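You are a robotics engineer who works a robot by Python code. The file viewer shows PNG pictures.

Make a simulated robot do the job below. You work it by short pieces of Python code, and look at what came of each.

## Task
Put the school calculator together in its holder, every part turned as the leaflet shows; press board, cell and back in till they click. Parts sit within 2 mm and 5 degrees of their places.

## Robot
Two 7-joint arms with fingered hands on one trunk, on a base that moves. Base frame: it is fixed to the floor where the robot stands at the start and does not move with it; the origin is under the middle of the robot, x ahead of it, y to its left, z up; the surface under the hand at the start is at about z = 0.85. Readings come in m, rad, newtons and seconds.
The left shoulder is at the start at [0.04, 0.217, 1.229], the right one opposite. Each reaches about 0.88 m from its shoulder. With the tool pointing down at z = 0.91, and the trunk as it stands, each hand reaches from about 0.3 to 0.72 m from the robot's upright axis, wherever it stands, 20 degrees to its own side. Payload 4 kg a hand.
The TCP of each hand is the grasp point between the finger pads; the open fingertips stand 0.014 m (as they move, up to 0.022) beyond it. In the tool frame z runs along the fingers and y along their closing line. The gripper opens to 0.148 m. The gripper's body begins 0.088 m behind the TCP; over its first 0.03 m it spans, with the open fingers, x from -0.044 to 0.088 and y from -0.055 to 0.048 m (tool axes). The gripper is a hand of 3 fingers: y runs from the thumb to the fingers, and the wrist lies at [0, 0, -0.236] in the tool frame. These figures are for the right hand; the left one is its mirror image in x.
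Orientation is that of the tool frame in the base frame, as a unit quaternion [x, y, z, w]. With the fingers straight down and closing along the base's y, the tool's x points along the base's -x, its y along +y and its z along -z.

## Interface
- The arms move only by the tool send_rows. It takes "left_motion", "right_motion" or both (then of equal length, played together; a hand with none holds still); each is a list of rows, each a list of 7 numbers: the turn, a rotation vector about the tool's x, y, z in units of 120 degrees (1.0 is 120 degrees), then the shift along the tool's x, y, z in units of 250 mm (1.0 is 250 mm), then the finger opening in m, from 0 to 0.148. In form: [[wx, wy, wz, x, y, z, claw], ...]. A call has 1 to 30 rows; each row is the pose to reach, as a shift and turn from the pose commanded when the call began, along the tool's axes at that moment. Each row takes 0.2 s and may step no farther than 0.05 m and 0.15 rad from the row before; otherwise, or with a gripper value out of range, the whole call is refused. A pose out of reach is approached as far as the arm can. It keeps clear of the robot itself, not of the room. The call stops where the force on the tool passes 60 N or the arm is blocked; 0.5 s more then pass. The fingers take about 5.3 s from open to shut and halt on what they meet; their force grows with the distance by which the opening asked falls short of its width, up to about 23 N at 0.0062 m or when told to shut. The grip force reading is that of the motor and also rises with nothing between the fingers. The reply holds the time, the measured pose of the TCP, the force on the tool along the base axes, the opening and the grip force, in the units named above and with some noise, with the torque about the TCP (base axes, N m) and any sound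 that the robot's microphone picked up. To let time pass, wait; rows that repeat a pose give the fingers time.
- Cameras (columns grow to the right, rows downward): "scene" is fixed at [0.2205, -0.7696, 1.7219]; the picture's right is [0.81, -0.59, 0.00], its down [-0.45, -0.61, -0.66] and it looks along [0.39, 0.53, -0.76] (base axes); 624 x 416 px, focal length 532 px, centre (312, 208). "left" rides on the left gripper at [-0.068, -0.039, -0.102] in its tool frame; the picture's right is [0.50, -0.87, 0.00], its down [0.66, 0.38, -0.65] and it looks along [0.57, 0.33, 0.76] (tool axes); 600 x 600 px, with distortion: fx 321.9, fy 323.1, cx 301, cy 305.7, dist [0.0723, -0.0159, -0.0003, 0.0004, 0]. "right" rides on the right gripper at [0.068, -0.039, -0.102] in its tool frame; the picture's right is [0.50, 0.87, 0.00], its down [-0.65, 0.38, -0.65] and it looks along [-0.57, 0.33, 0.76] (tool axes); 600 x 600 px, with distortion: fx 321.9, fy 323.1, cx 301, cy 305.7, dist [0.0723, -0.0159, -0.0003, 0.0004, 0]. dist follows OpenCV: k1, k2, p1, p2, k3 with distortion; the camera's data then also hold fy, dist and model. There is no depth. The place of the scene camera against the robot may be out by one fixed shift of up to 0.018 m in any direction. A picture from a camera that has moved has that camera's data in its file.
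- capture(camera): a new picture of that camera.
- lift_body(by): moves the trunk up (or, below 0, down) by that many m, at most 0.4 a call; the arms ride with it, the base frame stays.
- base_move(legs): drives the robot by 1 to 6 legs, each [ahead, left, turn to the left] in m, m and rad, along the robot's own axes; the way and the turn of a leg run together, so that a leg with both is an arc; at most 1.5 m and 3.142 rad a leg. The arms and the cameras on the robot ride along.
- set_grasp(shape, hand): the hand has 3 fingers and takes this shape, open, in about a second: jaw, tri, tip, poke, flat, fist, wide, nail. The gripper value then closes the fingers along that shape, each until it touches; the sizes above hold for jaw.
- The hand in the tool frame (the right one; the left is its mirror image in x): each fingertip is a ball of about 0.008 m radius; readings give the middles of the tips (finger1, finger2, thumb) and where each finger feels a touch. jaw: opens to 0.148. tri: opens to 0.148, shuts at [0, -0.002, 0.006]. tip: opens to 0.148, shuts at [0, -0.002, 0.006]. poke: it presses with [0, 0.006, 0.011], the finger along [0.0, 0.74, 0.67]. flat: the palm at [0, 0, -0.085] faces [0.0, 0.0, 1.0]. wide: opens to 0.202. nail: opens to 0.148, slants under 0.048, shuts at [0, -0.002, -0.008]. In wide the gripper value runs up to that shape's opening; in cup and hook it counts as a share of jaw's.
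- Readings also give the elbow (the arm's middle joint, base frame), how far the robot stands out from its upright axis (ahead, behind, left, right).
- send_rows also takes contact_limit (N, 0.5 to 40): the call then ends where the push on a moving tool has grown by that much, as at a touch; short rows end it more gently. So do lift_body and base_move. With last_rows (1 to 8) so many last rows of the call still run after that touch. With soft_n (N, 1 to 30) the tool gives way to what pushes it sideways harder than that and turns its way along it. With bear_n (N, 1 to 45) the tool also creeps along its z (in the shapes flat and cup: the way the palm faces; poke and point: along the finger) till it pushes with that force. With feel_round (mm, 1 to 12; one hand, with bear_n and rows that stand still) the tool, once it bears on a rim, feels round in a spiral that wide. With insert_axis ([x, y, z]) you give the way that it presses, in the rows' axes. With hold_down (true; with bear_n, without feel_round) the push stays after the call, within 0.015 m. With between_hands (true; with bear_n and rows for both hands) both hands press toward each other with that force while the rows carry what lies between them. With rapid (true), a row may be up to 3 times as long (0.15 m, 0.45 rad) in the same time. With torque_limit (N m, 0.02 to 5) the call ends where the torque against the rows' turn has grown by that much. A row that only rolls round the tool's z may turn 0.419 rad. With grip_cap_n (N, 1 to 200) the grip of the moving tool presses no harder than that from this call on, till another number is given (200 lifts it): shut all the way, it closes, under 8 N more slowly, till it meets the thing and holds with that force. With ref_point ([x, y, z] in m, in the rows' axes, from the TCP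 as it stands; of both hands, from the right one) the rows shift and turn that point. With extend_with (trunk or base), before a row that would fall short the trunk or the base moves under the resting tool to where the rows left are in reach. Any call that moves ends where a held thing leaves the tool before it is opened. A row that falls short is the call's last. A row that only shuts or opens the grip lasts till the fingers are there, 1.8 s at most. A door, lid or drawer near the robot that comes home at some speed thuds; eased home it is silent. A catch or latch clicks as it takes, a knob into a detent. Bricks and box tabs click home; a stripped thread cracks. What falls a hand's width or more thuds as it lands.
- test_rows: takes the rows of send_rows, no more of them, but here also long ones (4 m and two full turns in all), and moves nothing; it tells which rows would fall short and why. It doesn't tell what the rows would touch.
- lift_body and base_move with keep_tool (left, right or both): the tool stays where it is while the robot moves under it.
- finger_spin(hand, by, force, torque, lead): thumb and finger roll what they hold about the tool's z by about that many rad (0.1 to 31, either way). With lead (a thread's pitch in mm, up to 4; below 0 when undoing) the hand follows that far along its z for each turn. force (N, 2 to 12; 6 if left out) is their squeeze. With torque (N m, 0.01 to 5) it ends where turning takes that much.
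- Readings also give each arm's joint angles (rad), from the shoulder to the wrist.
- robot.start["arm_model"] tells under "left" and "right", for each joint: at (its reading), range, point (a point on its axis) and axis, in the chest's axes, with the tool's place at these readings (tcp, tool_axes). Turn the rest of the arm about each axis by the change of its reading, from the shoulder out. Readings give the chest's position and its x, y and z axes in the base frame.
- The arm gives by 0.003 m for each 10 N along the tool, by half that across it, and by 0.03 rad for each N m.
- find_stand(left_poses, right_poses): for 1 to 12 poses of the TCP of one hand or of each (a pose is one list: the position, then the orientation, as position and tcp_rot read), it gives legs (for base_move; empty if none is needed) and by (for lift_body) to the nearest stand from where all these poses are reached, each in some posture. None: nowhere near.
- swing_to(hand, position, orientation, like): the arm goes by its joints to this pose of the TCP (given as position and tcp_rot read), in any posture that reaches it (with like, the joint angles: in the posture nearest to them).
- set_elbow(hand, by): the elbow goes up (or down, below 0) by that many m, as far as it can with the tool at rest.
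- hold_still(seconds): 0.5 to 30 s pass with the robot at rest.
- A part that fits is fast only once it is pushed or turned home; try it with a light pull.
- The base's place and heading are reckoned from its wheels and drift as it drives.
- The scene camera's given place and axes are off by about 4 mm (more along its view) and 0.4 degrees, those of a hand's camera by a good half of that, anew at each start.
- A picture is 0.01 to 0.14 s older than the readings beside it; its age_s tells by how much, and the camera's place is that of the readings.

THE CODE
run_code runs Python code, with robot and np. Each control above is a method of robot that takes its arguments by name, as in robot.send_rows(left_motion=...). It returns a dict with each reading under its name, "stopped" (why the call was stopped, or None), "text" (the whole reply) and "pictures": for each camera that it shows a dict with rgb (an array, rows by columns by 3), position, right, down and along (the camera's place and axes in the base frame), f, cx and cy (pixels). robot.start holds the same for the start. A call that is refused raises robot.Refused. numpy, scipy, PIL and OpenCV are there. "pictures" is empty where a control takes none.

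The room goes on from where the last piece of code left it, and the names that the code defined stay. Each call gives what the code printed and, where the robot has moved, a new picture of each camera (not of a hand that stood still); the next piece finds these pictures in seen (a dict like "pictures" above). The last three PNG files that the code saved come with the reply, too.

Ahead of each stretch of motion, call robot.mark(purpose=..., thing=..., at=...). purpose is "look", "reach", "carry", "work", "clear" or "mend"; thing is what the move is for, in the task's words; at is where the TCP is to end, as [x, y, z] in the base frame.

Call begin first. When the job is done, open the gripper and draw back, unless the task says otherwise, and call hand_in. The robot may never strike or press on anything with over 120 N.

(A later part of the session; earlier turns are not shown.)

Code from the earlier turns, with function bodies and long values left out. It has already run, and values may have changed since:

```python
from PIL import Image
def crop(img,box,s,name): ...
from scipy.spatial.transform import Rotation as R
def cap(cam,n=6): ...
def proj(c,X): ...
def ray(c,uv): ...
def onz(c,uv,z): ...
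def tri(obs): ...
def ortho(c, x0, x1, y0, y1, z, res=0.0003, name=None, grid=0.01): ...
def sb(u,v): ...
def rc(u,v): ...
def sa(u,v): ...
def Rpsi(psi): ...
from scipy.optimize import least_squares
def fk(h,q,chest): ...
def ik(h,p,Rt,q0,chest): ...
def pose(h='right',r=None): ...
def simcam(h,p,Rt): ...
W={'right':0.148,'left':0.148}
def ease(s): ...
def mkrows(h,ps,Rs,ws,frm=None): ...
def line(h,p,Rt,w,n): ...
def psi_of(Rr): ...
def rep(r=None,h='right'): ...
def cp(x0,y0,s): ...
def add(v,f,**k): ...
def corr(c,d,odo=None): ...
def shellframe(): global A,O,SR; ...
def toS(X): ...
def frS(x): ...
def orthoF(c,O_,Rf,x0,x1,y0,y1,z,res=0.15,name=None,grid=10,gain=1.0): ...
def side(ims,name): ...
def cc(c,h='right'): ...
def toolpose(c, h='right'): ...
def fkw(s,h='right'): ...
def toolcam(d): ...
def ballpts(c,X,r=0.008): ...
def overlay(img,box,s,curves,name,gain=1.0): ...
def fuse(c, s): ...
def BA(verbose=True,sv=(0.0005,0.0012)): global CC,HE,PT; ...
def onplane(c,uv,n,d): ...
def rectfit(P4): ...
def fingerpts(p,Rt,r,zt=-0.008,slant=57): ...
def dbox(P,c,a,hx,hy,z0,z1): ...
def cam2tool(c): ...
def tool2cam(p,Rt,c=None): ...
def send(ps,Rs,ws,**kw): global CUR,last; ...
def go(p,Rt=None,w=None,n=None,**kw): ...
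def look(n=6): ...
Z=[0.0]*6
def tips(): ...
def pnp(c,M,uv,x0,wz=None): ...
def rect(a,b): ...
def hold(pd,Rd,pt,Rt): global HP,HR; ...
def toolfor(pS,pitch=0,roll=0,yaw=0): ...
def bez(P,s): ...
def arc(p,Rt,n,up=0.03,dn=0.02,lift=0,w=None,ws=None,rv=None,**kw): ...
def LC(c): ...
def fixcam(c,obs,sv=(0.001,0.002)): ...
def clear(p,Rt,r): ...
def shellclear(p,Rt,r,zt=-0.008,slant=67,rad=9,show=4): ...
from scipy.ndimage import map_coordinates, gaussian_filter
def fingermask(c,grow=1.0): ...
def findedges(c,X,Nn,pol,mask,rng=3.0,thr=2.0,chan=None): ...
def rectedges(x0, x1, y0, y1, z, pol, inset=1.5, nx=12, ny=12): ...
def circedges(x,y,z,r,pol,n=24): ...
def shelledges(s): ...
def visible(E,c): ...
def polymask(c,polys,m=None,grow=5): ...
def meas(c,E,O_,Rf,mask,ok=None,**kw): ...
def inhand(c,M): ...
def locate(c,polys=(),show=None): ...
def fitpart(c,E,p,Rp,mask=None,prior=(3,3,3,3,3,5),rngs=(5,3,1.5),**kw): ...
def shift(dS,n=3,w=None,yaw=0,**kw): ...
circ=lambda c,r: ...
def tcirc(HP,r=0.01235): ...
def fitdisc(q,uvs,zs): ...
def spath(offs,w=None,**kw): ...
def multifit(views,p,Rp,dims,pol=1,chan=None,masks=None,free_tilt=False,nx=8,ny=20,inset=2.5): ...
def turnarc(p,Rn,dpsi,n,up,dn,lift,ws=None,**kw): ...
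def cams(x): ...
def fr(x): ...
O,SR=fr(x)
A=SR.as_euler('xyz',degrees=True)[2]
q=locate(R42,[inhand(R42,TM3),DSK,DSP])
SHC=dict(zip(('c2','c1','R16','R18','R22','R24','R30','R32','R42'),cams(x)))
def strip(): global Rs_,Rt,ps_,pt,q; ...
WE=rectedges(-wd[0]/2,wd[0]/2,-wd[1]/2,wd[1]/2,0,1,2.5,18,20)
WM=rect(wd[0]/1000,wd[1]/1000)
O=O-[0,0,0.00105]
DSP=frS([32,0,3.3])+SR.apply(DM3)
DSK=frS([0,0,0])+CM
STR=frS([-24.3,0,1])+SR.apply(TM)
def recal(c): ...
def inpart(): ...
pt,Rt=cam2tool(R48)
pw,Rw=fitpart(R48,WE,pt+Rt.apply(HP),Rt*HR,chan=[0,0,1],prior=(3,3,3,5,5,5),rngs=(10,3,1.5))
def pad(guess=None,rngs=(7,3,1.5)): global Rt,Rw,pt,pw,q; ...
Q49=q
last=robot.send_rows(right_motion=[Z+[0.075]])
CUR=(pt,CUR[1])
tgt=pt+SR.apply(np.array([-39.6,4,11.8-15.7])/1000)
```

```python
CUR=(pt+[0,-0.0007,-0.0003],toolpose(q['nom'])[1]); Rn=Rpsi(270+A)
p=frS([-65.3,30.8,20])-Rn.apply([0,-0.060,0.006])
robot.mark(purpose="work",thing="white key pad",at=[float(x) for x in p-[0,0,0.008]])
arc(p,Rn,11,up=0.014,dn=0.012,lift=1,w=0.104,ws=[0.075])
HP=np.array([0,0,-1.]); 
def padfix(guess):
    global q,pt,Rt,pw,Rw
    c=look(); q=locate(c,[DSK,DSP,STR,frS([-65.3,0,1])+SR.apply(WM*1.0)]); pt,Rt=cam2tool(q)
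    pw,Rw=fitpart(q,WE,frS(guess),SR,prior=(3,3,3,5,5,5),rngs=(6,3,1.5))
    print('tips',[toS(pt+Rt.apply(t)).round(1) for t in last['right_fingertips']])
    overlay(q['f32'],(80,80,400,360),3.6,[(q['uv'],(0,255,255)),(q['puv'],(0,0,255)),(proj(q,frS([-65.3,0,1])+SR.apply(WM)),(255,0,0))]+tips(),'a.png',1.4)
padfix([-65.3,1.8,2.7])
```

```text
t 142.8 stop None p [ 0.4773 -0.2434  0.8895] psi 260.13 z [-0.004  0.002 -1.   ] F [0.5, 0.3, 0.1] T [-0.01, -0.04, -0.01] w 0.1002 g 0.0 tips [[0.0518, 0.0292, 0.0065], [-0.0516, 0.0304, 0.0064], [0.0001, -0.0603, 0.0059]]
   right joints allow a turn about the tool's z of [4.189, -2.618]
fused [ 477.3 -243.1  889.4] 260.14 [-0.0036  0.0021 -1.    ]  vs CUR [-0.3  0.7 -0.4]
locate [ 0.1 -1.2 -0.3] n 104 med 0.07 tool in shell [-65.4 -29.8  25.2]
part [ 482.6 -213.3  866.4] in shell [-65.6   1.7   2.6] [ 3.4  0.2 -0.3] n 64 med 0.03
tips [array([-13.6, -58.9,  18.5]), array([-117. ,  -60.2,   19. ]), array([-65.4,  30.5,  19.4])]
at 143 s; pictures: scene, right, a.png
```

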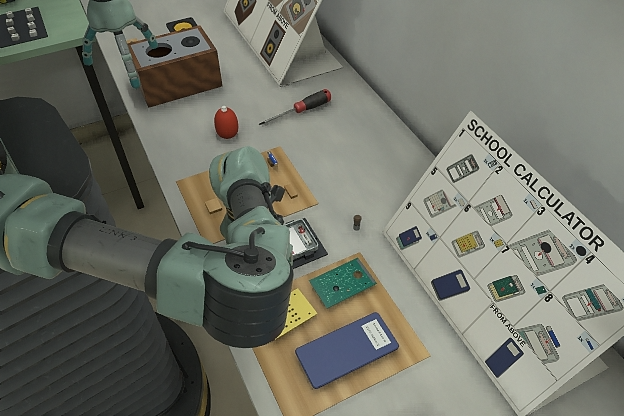

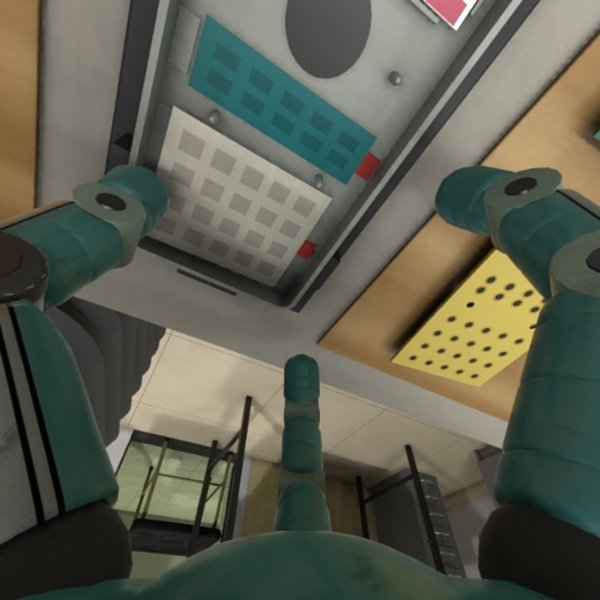

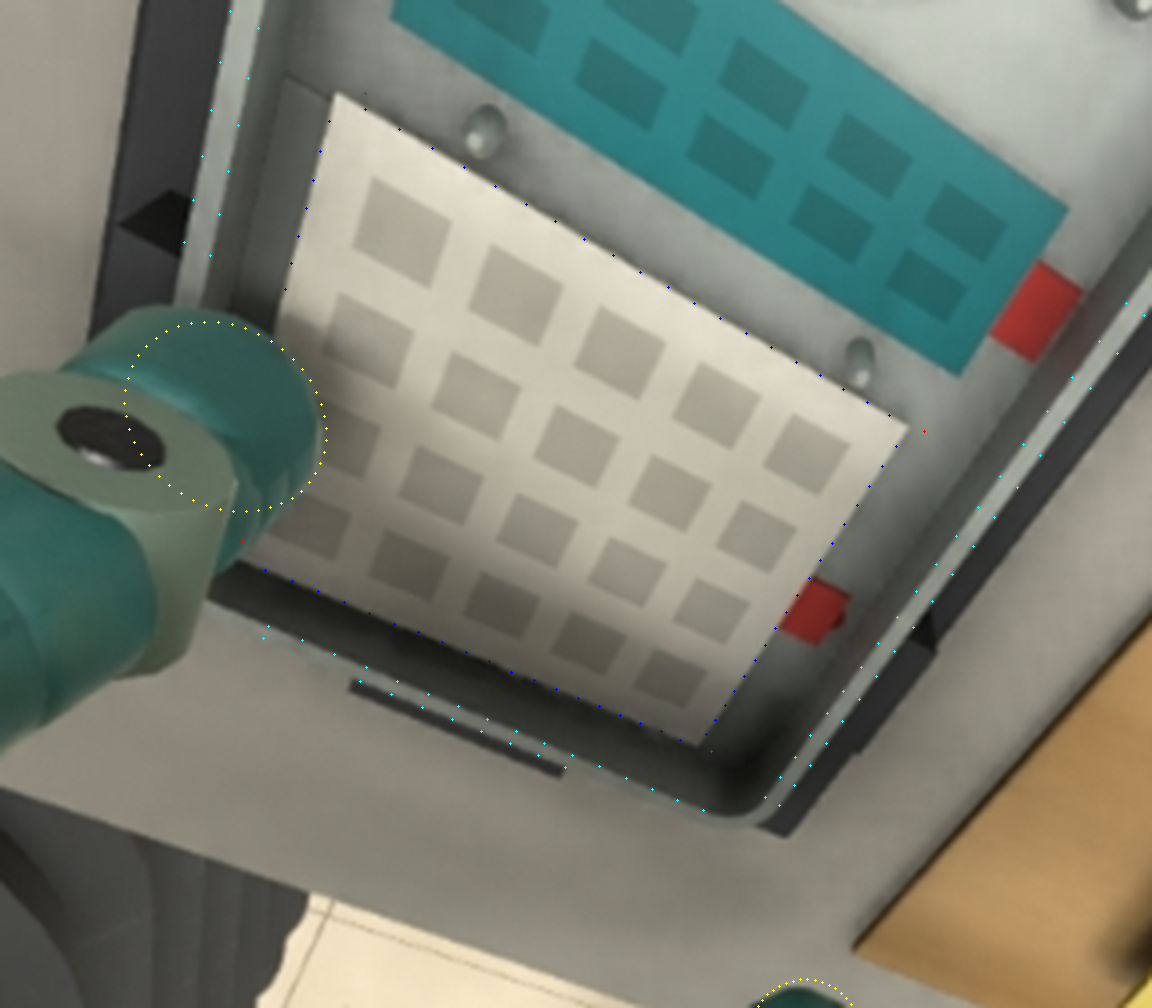

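```python
Q55=q; CUR=(pt,Rn)
spath([[0,0,-3],[0,0,-5],[0,0,-6.3],[0,0,-7.3]],contact_limit=1.2)
padfix([-65.3,1.8,2.7])
```

```text
t 144.0 stop None p [ 0.4786 -0.2443  0.8821] psi 260.36 z [-0.002  0.002 -1.   ] F [0.6, 0.8, 0.8] T [0.02, 0.0, -0.01] w 0.1002 g 0.0 tips [[0.0518, 0.0292, 0.0065], [-0.0516, 0.0304, 0.0064], [0.0001, -0.0603, 0.0059]]
   right joints allow a turn about the tool's z of [4.189, -2.618]
fused [ 477.7 -244.5  882.2] 260.31 [-0.0019  0.0017 -1.    ]  vs CUR [ 0.3 -0.1  0.4]
locate [-0.4 -0.8  0. ] n 103 med 0.06 tool in shell [-65.3 -30.7  18.4]
part [ 482.6 -213.3  866.4] in shell [-65.6   1.7   2.6] [ 3.4  0.2 -0.3] n 62 med 0.04
tips [array([-13.5, -59.7,  11.8]), array([-116.8,  -61.3,   12.1]), array([-65.5,  29.6,  12.6])]
at 144 s; pictures: scene, right, a.png
```

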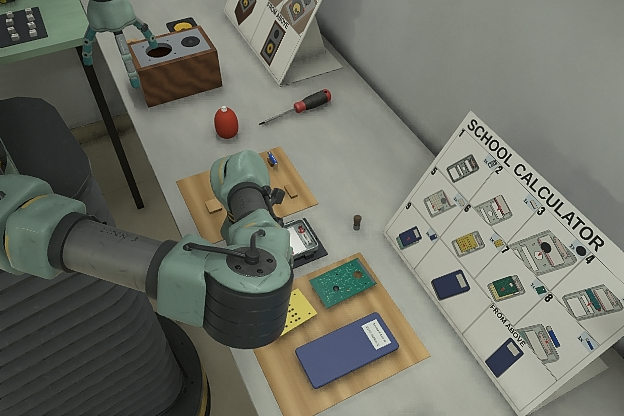

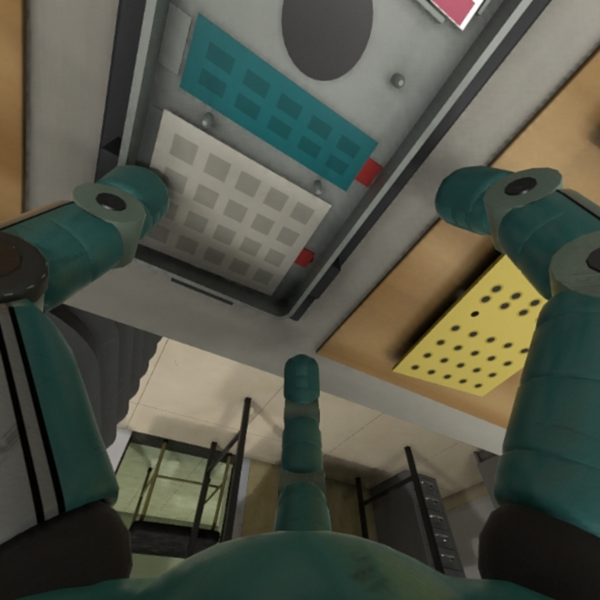

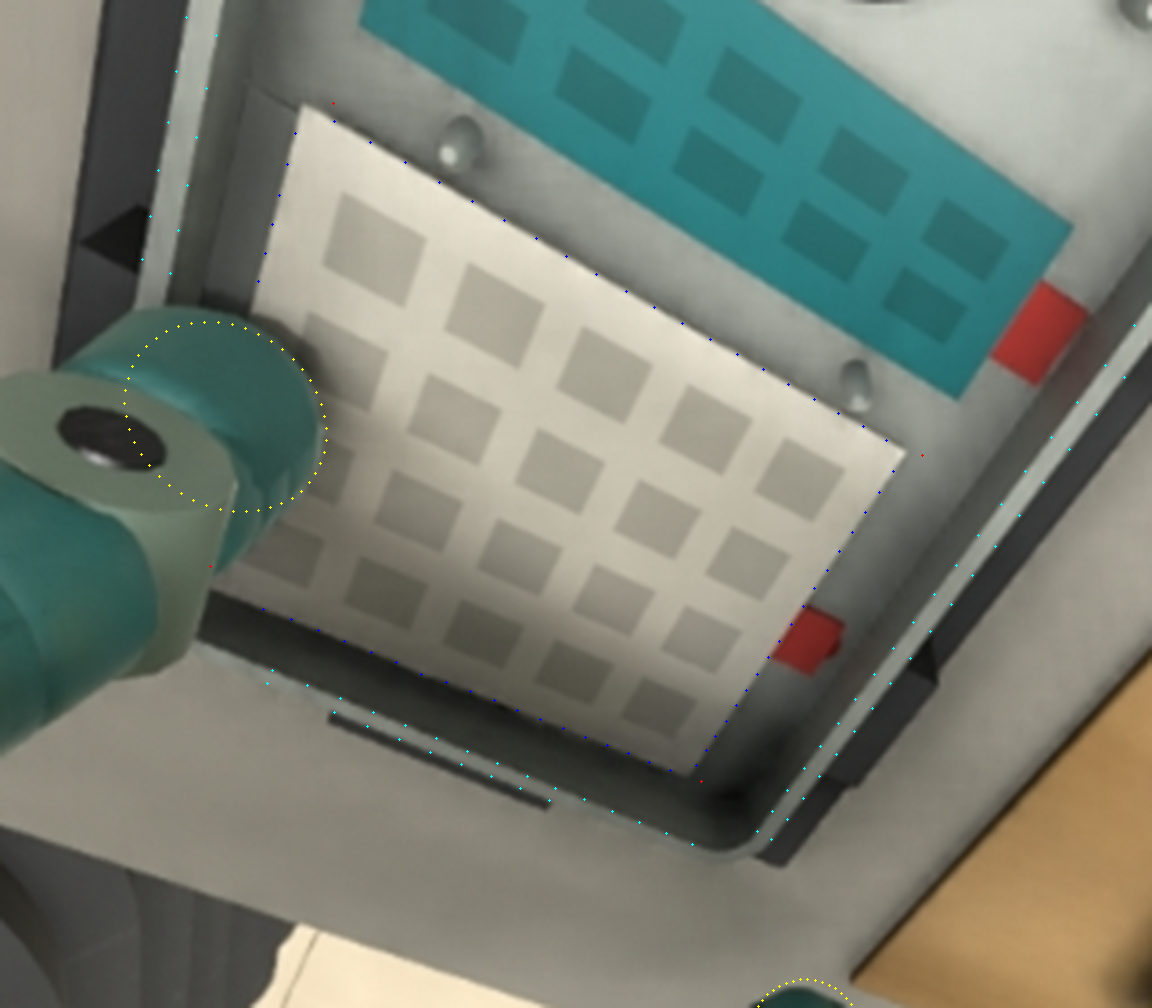

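```python
spath([[0,0,-.7],[0,-1,-.7],[0,-2,-.7],[0,-3.2,-.7]],contact_limit=2.5)
padfix([-65.3,0.5,1.5])
```

```text
t 145.3 stop None p [ 0.477  -0.2469  0.8824] psi 260.36 z [-0.002  0.002 -1.   ] F [0.8, 0.0, -0.1] T [0.03, 0.01, 0.01] w 0.1002 g 0.1 tips [[0.0518, 0.0292, 0.0065], [-0.0516, 0.0304, 0.0064], [0.0001, -0.0603, 0.0059]]
   right joints allow a turn about the tool's z of [4.189, -2.618]
fused [ 477.  -246.8  881.8] 260.32 [-0.0031  0.0024 -1.    ]  vs CUR [0.1 0.7 0.8]
locate [-0.7 -1.1 -0.5] n 103 med 0.06 tool in shell [-65.9 -33.5  17.5]
part [ 482.6 -213.4  866.4] in shell [-65.6   1.6   2.6] [ 3.3  0.2 -0.2] n 62 med 0.04
tips [array([-14. , -62.5,  10.9]), array([-117.4,  -64. ,   11.2]), array([-66. ,  26.8,  11.7])]
at 145 s; pictures: scene, a.png
```

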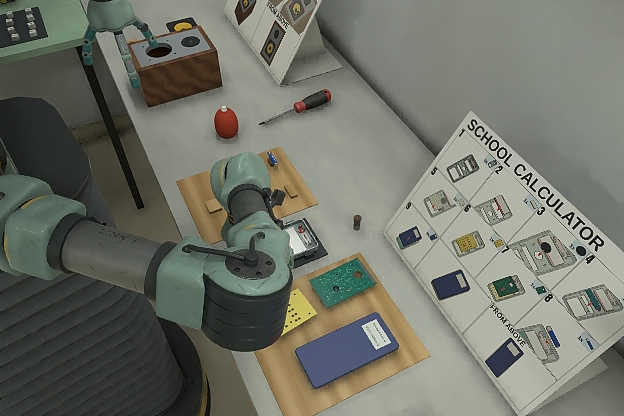

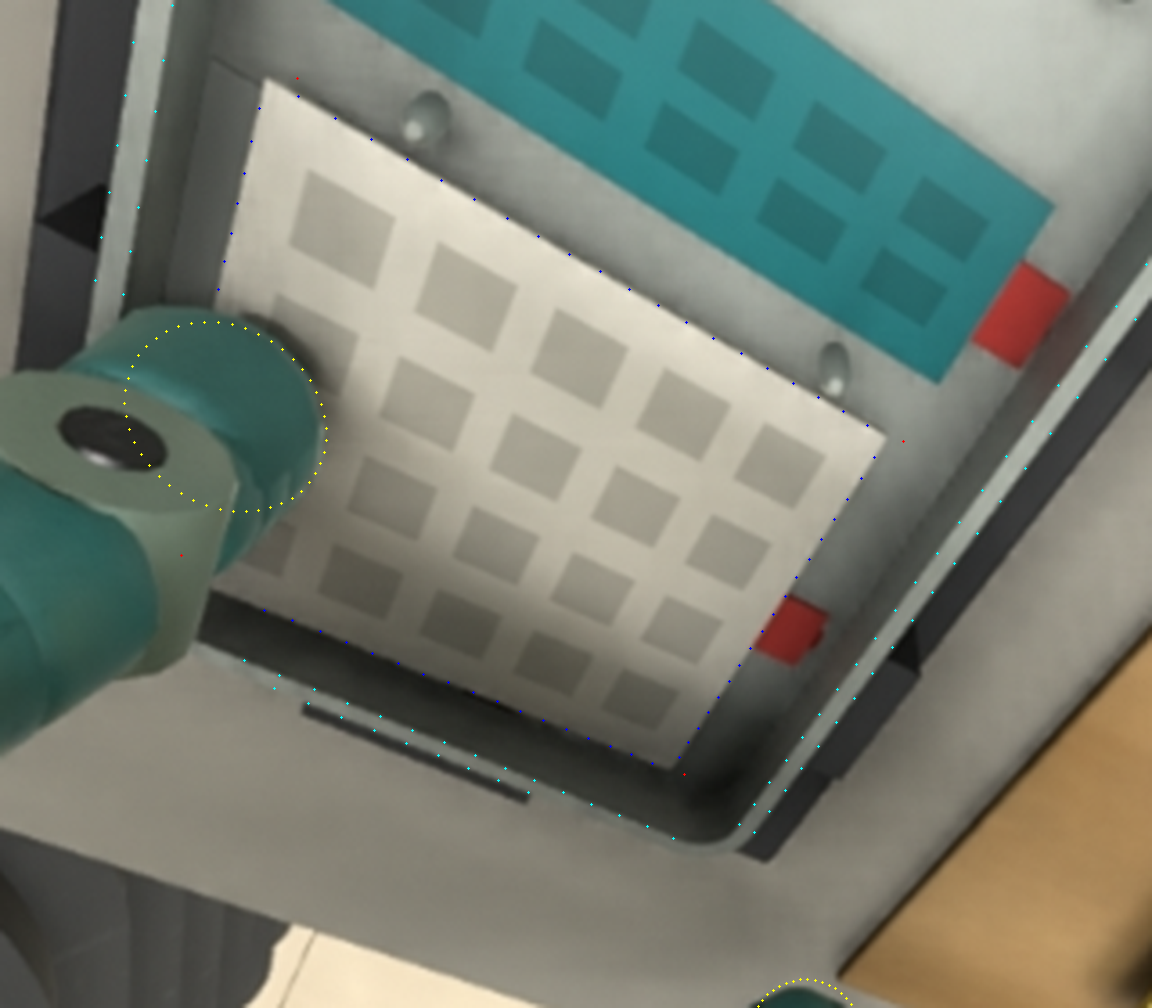

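```python
spath([[0,-.7,-.3],[0,-1.4,-.4],[0,-2.0,-.4]],contact_limit=2.5)
padfix([-65.3,0.5,1.5])
```

```text
t 146.4 stop None p [ 0.477  -0.2486  0.8812] psi 260.36 z [-0.002  0.002 -1.   ] F [0.5, 0.6, 0.6] T [0.0, 0.01, 0.04] w 0.1002 g 0.0 tips [[0.0518, 0.0292, 0.0065], [-0.0516, 0.0304, 0.0064], [0.0001, -0.0603, 0.0059]]
   right joints allow a turn about the tool's z of [4.189, -2.618]
fused [ 477.4 -248.6  881.3] 260.32 [-0.002   0.0024 -1.    ]  vs CUR [0.9 0.9 0.7]
locate [-0.4 -1.3 -0.5] n 102 med 0.06 tool in shell [-64.8 -35.3  17. ]
part [ 482.6 -214.9  864.3] in shell [-65.3   0.1   0.5] [-0.  -0.1  0.2] n 62 med 0.02
tips [array([-13. , -64.4,  10.4]), array([-116.3,  -65.8,   10.7]), array([-64.9,  25. ,  11.2])]
at 146 s; pictures: scene, a.png
```

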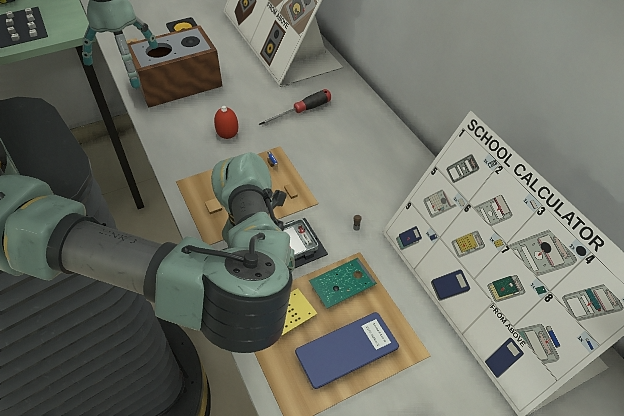

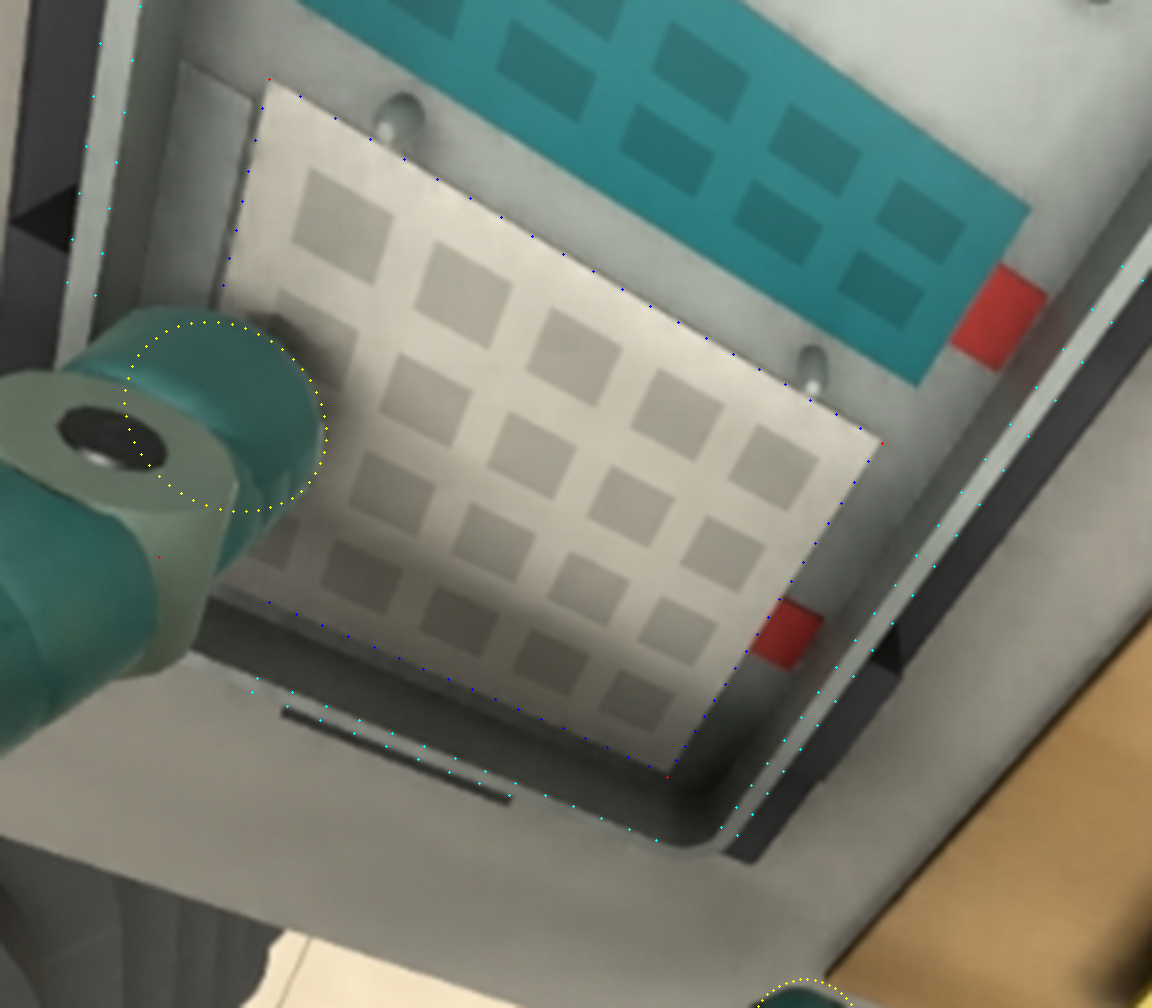

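```python
Q58=q
def old(c):
    c=dict(c); c['position']=c['position']-[0,0,0.00105]; return c
V1=old(SHC['c1']); V42=old(SHC['R42']); V0=old(CC['R0']); V0['st']=robot.start; VS=old(CC['S']); VL=old(CC['L2'])
for a,b in(((201.5,137.5),(231.5,388)),((139,97),(209,438))): print(tri([(V1,a),(V42,b)]))
mc,MR,md=multifit([V1,V42,Q49,V0],np.array([.470,-.3555,.8625]),R.from_euler('z',-1.5,degrees=True),[103,65],chan=[0.3,1,-0.5],nx=30,ny=20)
bc_,BR,bd=multifit([V1,V42,V0],np.array([.599,-.364,.8625]),R.from_euler('z',-7,degrees=True),[109,66],pol=-1,chan=[1,-0.5,0],nx=30,ny=20)
side([orthoF(V1,mc,MR,-60,60,-40,40,0,res=0.16,gain=1.1),orthoF(V0,mc,MR,-60,60,-40,40,0,res=0.16,gain=1.1),orthoF(V42,mc,MR,-60,60,-40,40,0,res=0.16,gain=1.1)],'a.png')
side([orthoF(V1,bc_,BR,-60,60,-40,40,0,res=0.16,gain=1.4),orthoF(V0,bc_,BR,-60,60,-40,40,0,res=0.16,gain=1.4),orthoF(V42,bc_,BR,-60,60,-40,40,0,res=0.16,gain=1.4)],'b.png')
side([orthoF(Q55,O,SR,-60,30,-40,40,0,res=0.12,gain=1.4),orthoF(old(SHC['R30']),O,SR,-60,30,-40,40,0,res=0.12,gain=1.6)],'c.png')
```

```text
(array([ 0.52354596, -0.32589279,  0.86146646]), [array([ 0.1, -0.3]), array([0.5, 0.3])])
(array([ 0.52082355, -0.38944749,  0.86268059]), [array([-0.1,  0.4]), array([-0.5, -0.2])])
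[ 471.2 -355.5  863.2] [-0.   0.2 -1.9] [102.6   64.51] [79, 44, 73, 100] med 0.27
[ 598.6 -364.   861.1] [-1.5 -0.2 -7.4] [115.34  68.03] [99, 67, 100] med 0.15
at 146 s; pictures: a.png, b.png, c.png
```

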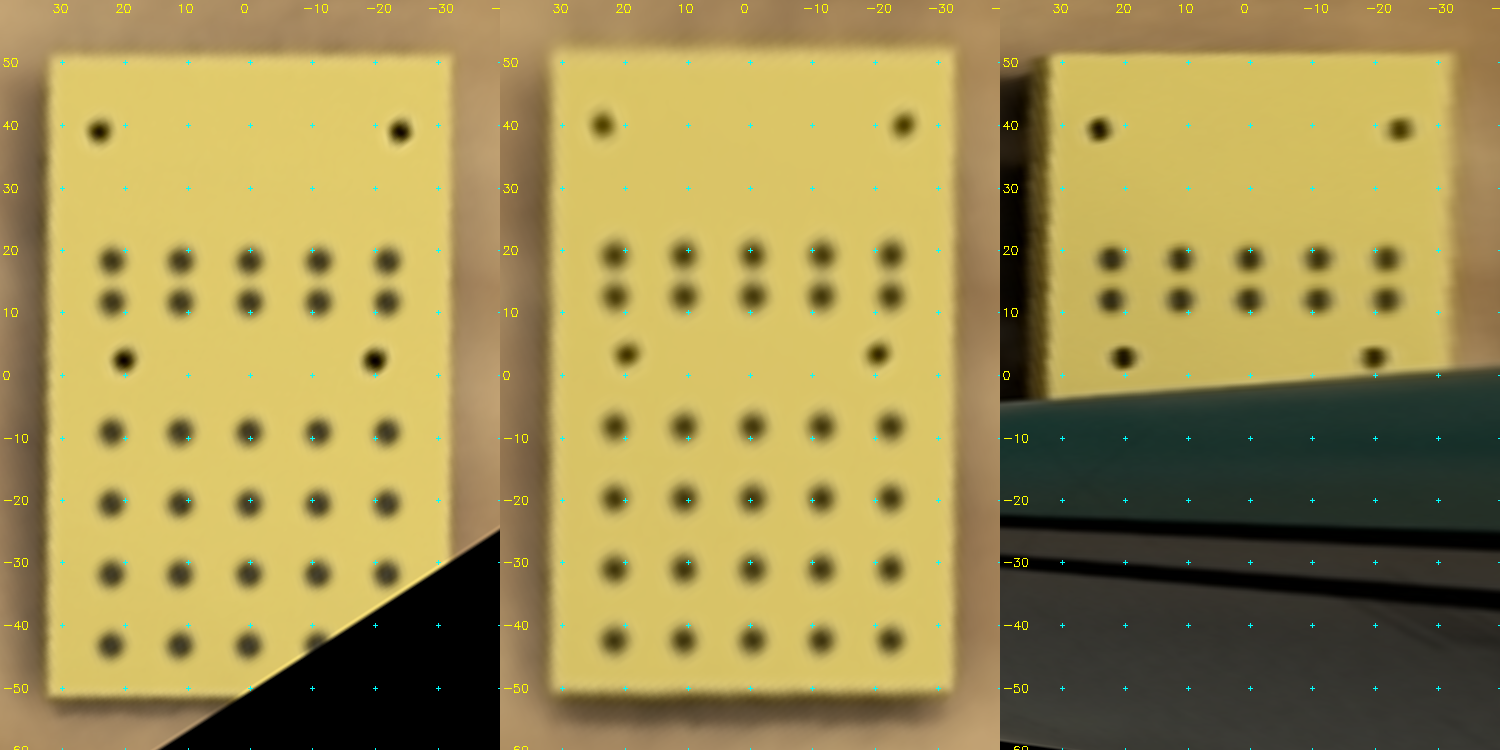

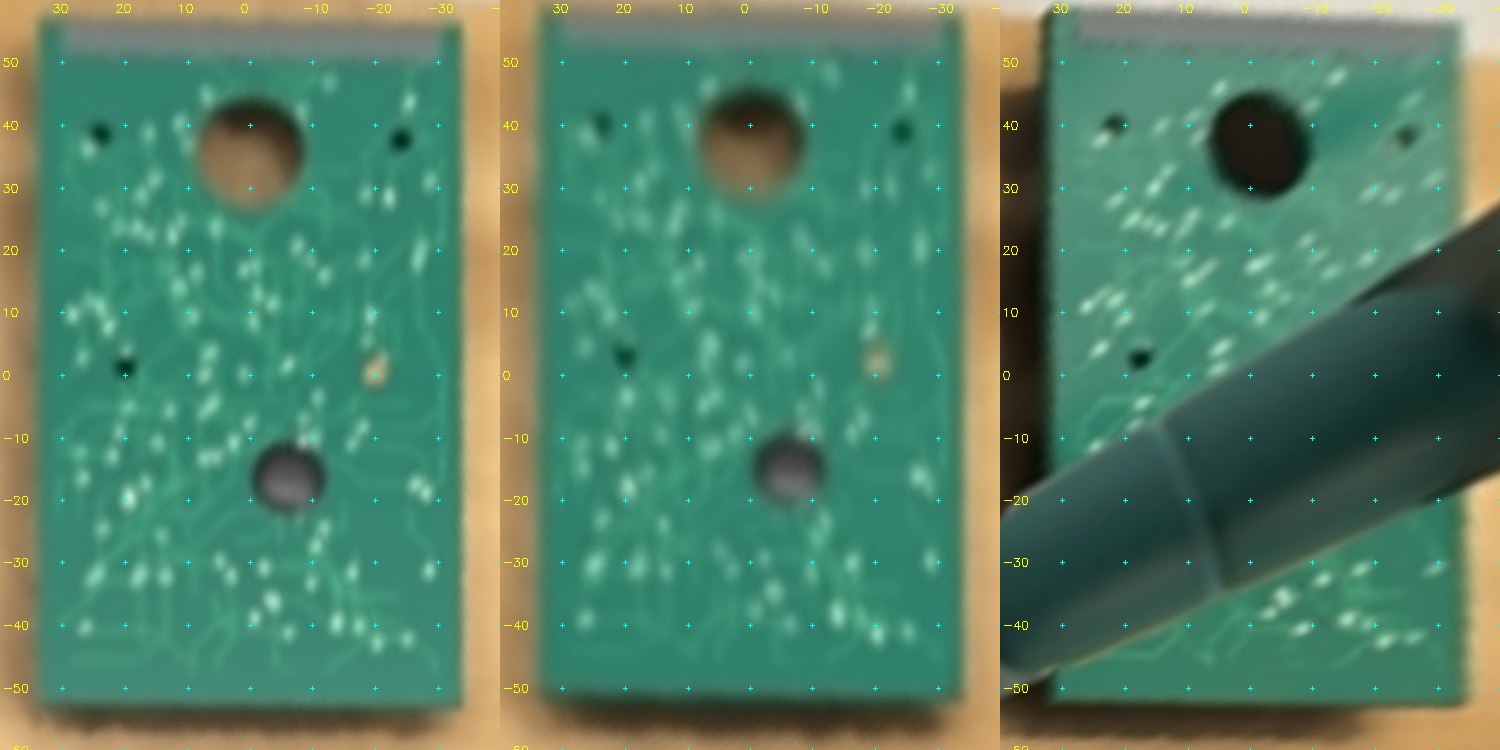

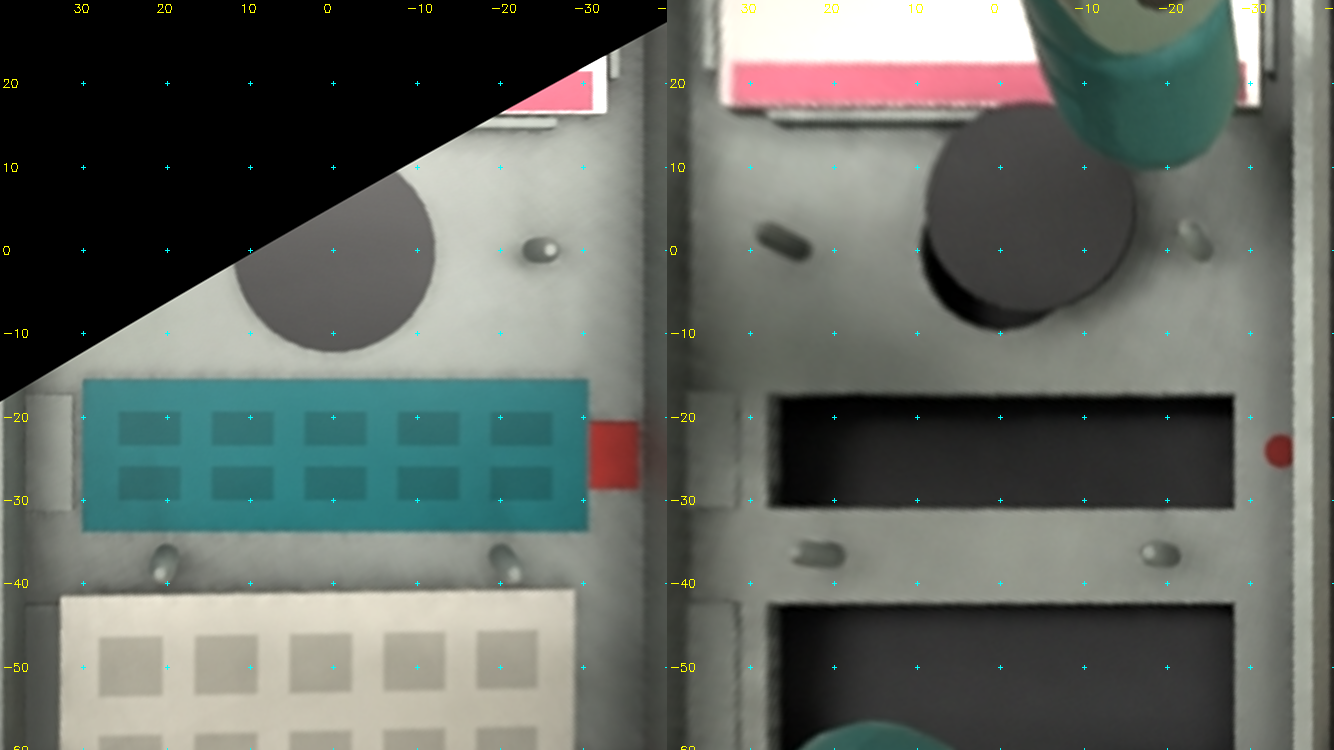

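```python
CUR=(pt,toolpose(q['nom'])[1]); ma=-1.9; MR=R.from_euler('z',ma,degrees=True)
G=mc+MR.apply([0,-0.0132,0])+[0,0,0.005]; Rg=Rpsi(270+ma)
robot.mark(purpose="reach",thing="yellow sheet",at=[float(x) for x in G])
arc(G+[0,0,0.016],Rg,11,up=0.015,dn=0.02,lift=1,w=0.097,ws=[0.104])
R60=look()
dots=[(x,y) for x in(18.2,11.6,-9.1,-20.5,-31.9,-43.3) for y in(-22,-11,0,11,22)]; holes=[(39,24.05),(39,-24.05),(2.3,20),(2.3,-20)]
def blobs(c,Xw,rad=2.9):
    out=[]; m=fingermask(c); img=c['f32'][:,:,1]
    for i,X in enumerate(Xw):
        u,v=proj(c,X)[0]
        if not(15<u<585 and 15<v<585) or m[int(v)-6:int(v)+7,int(u)-6:int(u)+7].any(): continue
        Y=X.copy()
        for it in range(5):
            g=np.arange(-rad,rad+.01,0.15); a,b=np.meshgrid(g,g); k=a*a+b*b<rad*rad; Pw=Y+np.stack([a[k],b[k],0*a[k]],1)/1000; uv=proj(c,Pw)
            val=map_coordinates(img,[uv[:,1],uv[:,0]],order=1); hi,lo=np.percentile(val,90),val.min()
            w=np.clip((hi-val)/(hi-lo+1e-6)*2.5-0.75,0,1); Y=(Pw*w[:,None]).sum(0)/(w.sum()+1e-9)
        if lo<0.65*hi: out.append((i,proj(c,Y)[0]))
    return np.array([o[0] for o in out]),np.array([o[1] for o in out])
MD=np.array([[x,y,0] for x,y in dots+holes])/1000; MM=rect(.1026,.0644)
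def fitdots(c,M,p,Rp,rad=2.9):
    d=np.zeros(6); P_=lambda d:(p+d[:3]/1000,R.from_rotvec(np.radians(d[3:]))*Rp)
    for it in range(3):
        a,b=P_(d); i,uv=blobs(c,a+b.apply(M),rad)
        so=least_squares(lambda d:np.r_[(proj(c,P_(d)[0]+P_(d)[1].apply(M[i]))-uv).ravel()/0.3,d/5],d,loss='cauchy',f_scale=(6,2,1.5)[it]); d=so.x
    a,b=P_(d); c['puv']=uv; print('dots',(a*1000).round(1),'in shell',toS(a).round(1),(SR.inv()*b).as_euler('xyz',degrees=True).round(1),'n',len(i),'med %.2f'%(np.median(np.abs(so.fun))*.3)); return a,b
ME=rectedges(-51.3,51.3,-32.2,32.2,0,1,2.5,30,20)
pm,Rm=fitpart(R60,ME,mc,MR,chan=[0.3,1,-0.5],rngs=(8,3,1.5)); pm,Rm=fitdots(R60,MD,pm,Rm)
orthoF(R60,pm,Rm,-60,60,-40,40,0,res=0.11,gain=1.1,name='a.png')
```

```text
t 149.4 stop None p [ 0.4701 -0.3685  0.8849] psi 268.05 z [-0.    -0.002 -1.   ] F [0.3, 0.2, 0.1] T [0.02, 0.0, -0.01] w 0.0961 g 0.1 tips [[0.0497, 0.0284, 0.0064], [-0.0484, 0.0276, 0.0064], [-0.0003, -0.0567, 0.0056]]
   right joints allow a turn about the tool's z of [4.189, -1.92]
fused [ 469.9 -368.3  884.6] 268.05 [-4.0e-04 -1.6e-03 -1.0e+00]  vs CUR [-0.8  0.3  0.4]
part [ 471.  -354.4  863.3] in shell [ -52.8 -139.4   -0.5] [0.1 0.1 7.9] n 100 med 0.04
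dots [ 471.3 -354.4  863.7] in shell [-5.250e+01 -1.392e+02 -1.000e-01] [-0.  -0.1  7.9] n 34 med 0.05
at 149 s; pictures: scene, right, a.png
```

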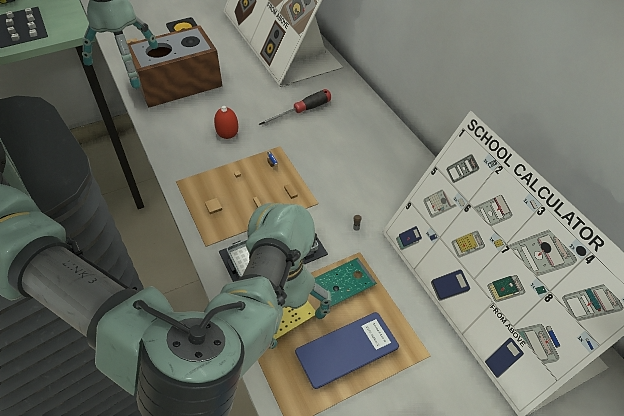

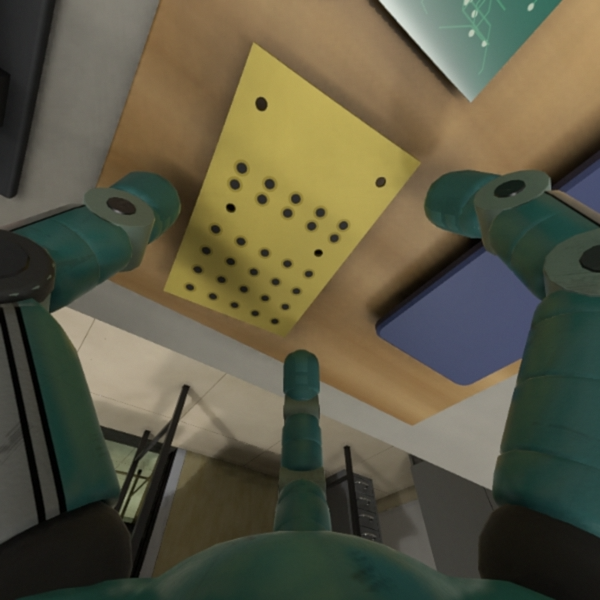

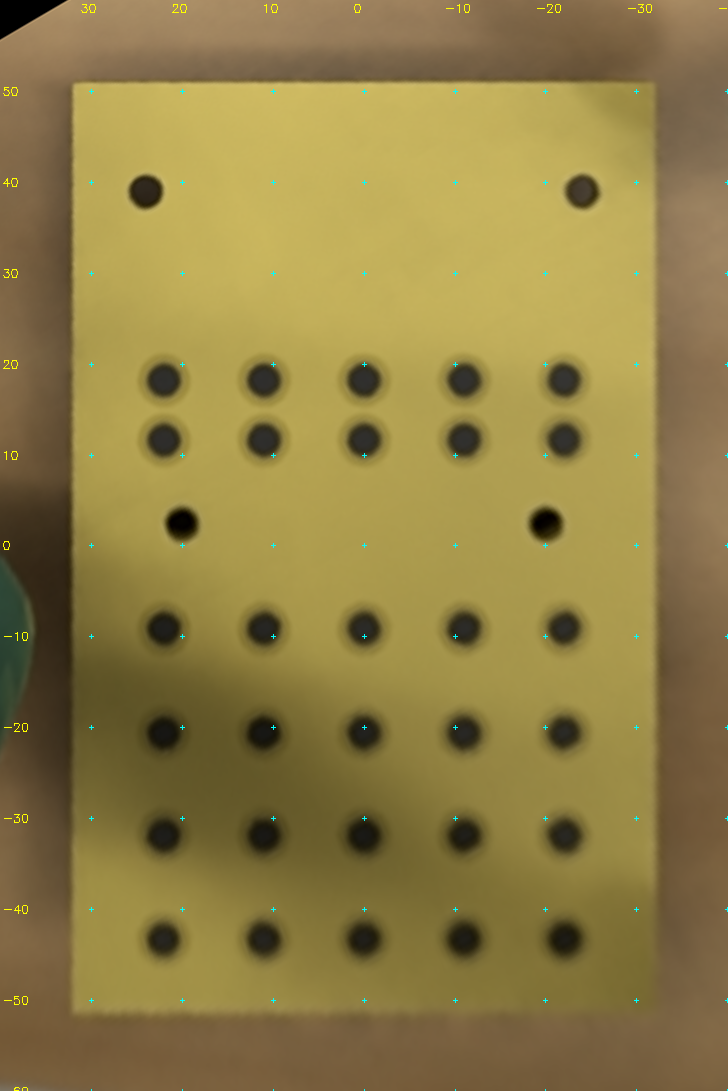

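```python
CUR=cam2tool(R60); ma=Rm.as_euler('xyz',degrees=True)[2]; MR=R.from_euler('z',ma,degrees=True)
G=pm+MR.apply([0,-0.0130,0])+[0,0,0.0056]; Rg=Rpsi(270+ma)
go(G,Rg,0.097,n=4)
last=robot.send_rows(right_motion=[Z+[0.083]]*2,grip_cap_n=3.5); rep(); W['right']=0.083
R61=look(); pm,Rm=fitpart(R61,ME,pm,MR,chan=[0.3,1,-0.5],rngs=(8,3,1.5)); pm,Rm=fitdots(R61,MD,pm,Rm); hold(pm,Rm,*cam2tool(R61)); print(inpart())
```

```text
t 150.6 stop None p [ 0.4718 -0.3666  0.8698] psi 268.05 z [-0.    -0.002 -1.   ] F [-0.2, 0.4, 0.7] T [0.01, 0.03, 0.05] w 0.0961 g 0.1 tips [[0.0497, 0.0284, 0.0064], [-0.0484, 0.0276, 0.0064], [-0.0003, -0.0567, 0.0056]]
   right joints allow a turn about the tool's z of [4.189, -1.92]
t 152.1 stop None p [ 0.4719 -0.3667  0.8698] psi 268.05 z [-0.    -0.002 -1.   ] F [-0.4, 0.0, 1.9] T [0.0, 0.01, 0.02] w 0.0825 g 1.5 tips [[0.0388, 0.0237, 0.0064], [-0.0392, 0.0242, 0.006], [-0.0001, -0.0516, 0.006]]
   left_mean force [0.19, -0.25, 0.07]
   right_mean force [-0.15, -0.28, 0.39]
   right_touch [[0.0388, 0.0179, 0.0075], [-0.0393, 0.0174, 0.0066], [0.0006, -0.0465, 0.0077]]
   right joints allow a turn about the tool's z of [4.189, -1.92]
fused [ 471.8 -366.7  869.6] 268.04 [ 3.0e-04 -1.5e-03 -1.0e+00]  vs CUR [0.9 0.6 0.3]
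part [ 472.6 -352.4  862.9] in shell [ -51.6 -137.1   -0.9] [0.1 0.1 8.2] n 79 med 0.05
dots [ 473.  -352.3  863.3] in shell [ -51.2 -136.9   -0.4] [ 0.1 -0.1  8.2] n 32 med 0.05
in hand [  0.7 -14.5   6.2]
[[37.9, -38.4, -0.1], [-40.1, -38.5, 0.4], [-0.7, 37.1, 0.1], [37.9, -32.6, -1.2], [-40.2, -31.7, -0.2], [0.0, 32.0, -1.6]]
at 152 s; pictures: scene, right
```

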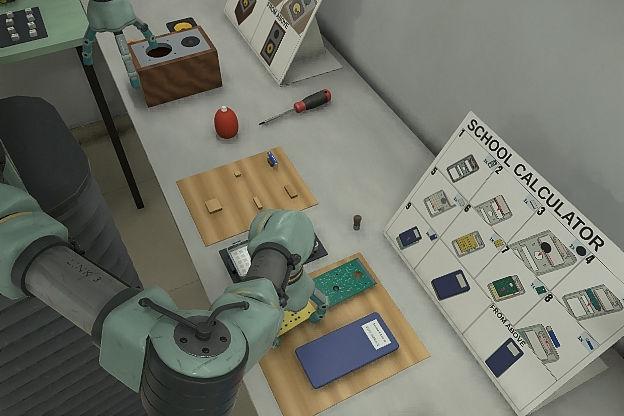

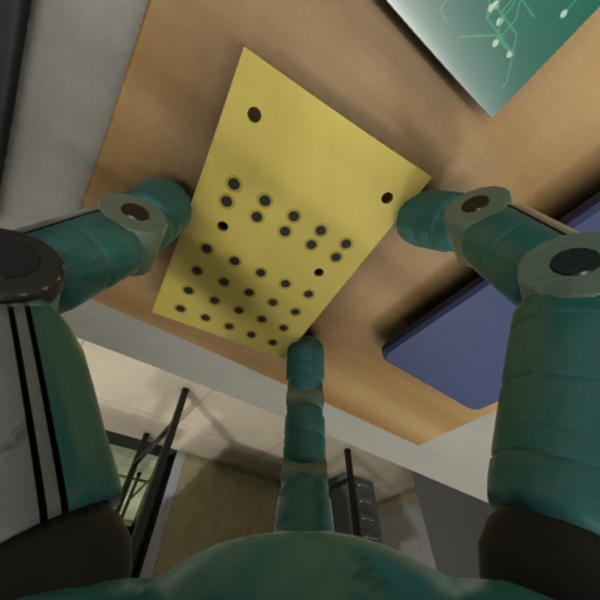

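```python
import inspect
rep(); print(inpart())
s=cap('scene',4); Image.fromarray(s['rgb']).resize((1248,832),Image.LANCZOS).save('s.png')
c=cap('right',4); Image.fromarray(c['rgb']).resize((1000,1000),Image.LANCZOS).save('r.png')
l=cap('left',4); Image.fromarray(l['rgb']).resize((1000,1000),Image.LANCZOS).save('l.png')
```

```text
t 152.1 stop None p [ 0.4719 -0.3667  0.8698] psi 268.05 z [-0.    -0.002 -1.   ] F [-0.4, 0.0, 1.9] T [0.0, 0.01, 0.02] w 0.0825 g 1.5 tips [[0.0388, 0.0237, 0.0064], [-0.0392, 0.0242, 0.006], [-0.0001, -0.0516, 0.006]]
   left_mean force [0.19, -0.25, 0.07]
   right_mean force [-0.15, -0.28, 0.39]
   right_touch [[0.0388, 0.0179, 0.0075], [-0.0393, 0.0174, 0.0066], [0.0006, -0.0465, 0.0077]]
   right joints allow a turn about the tool's z of [4.189, -1.92]
[[37.9, -38.4, -0.1], [-40.1, -38.5, 0.4], [-0.7, 37.1, 0.1], [37.9, -32.6, -1.2], [-40.2, -31.7, -0.2], [0.0, 32.0, -1.6]]
at 152 s; pictures: s.png, r.png, l.png
```

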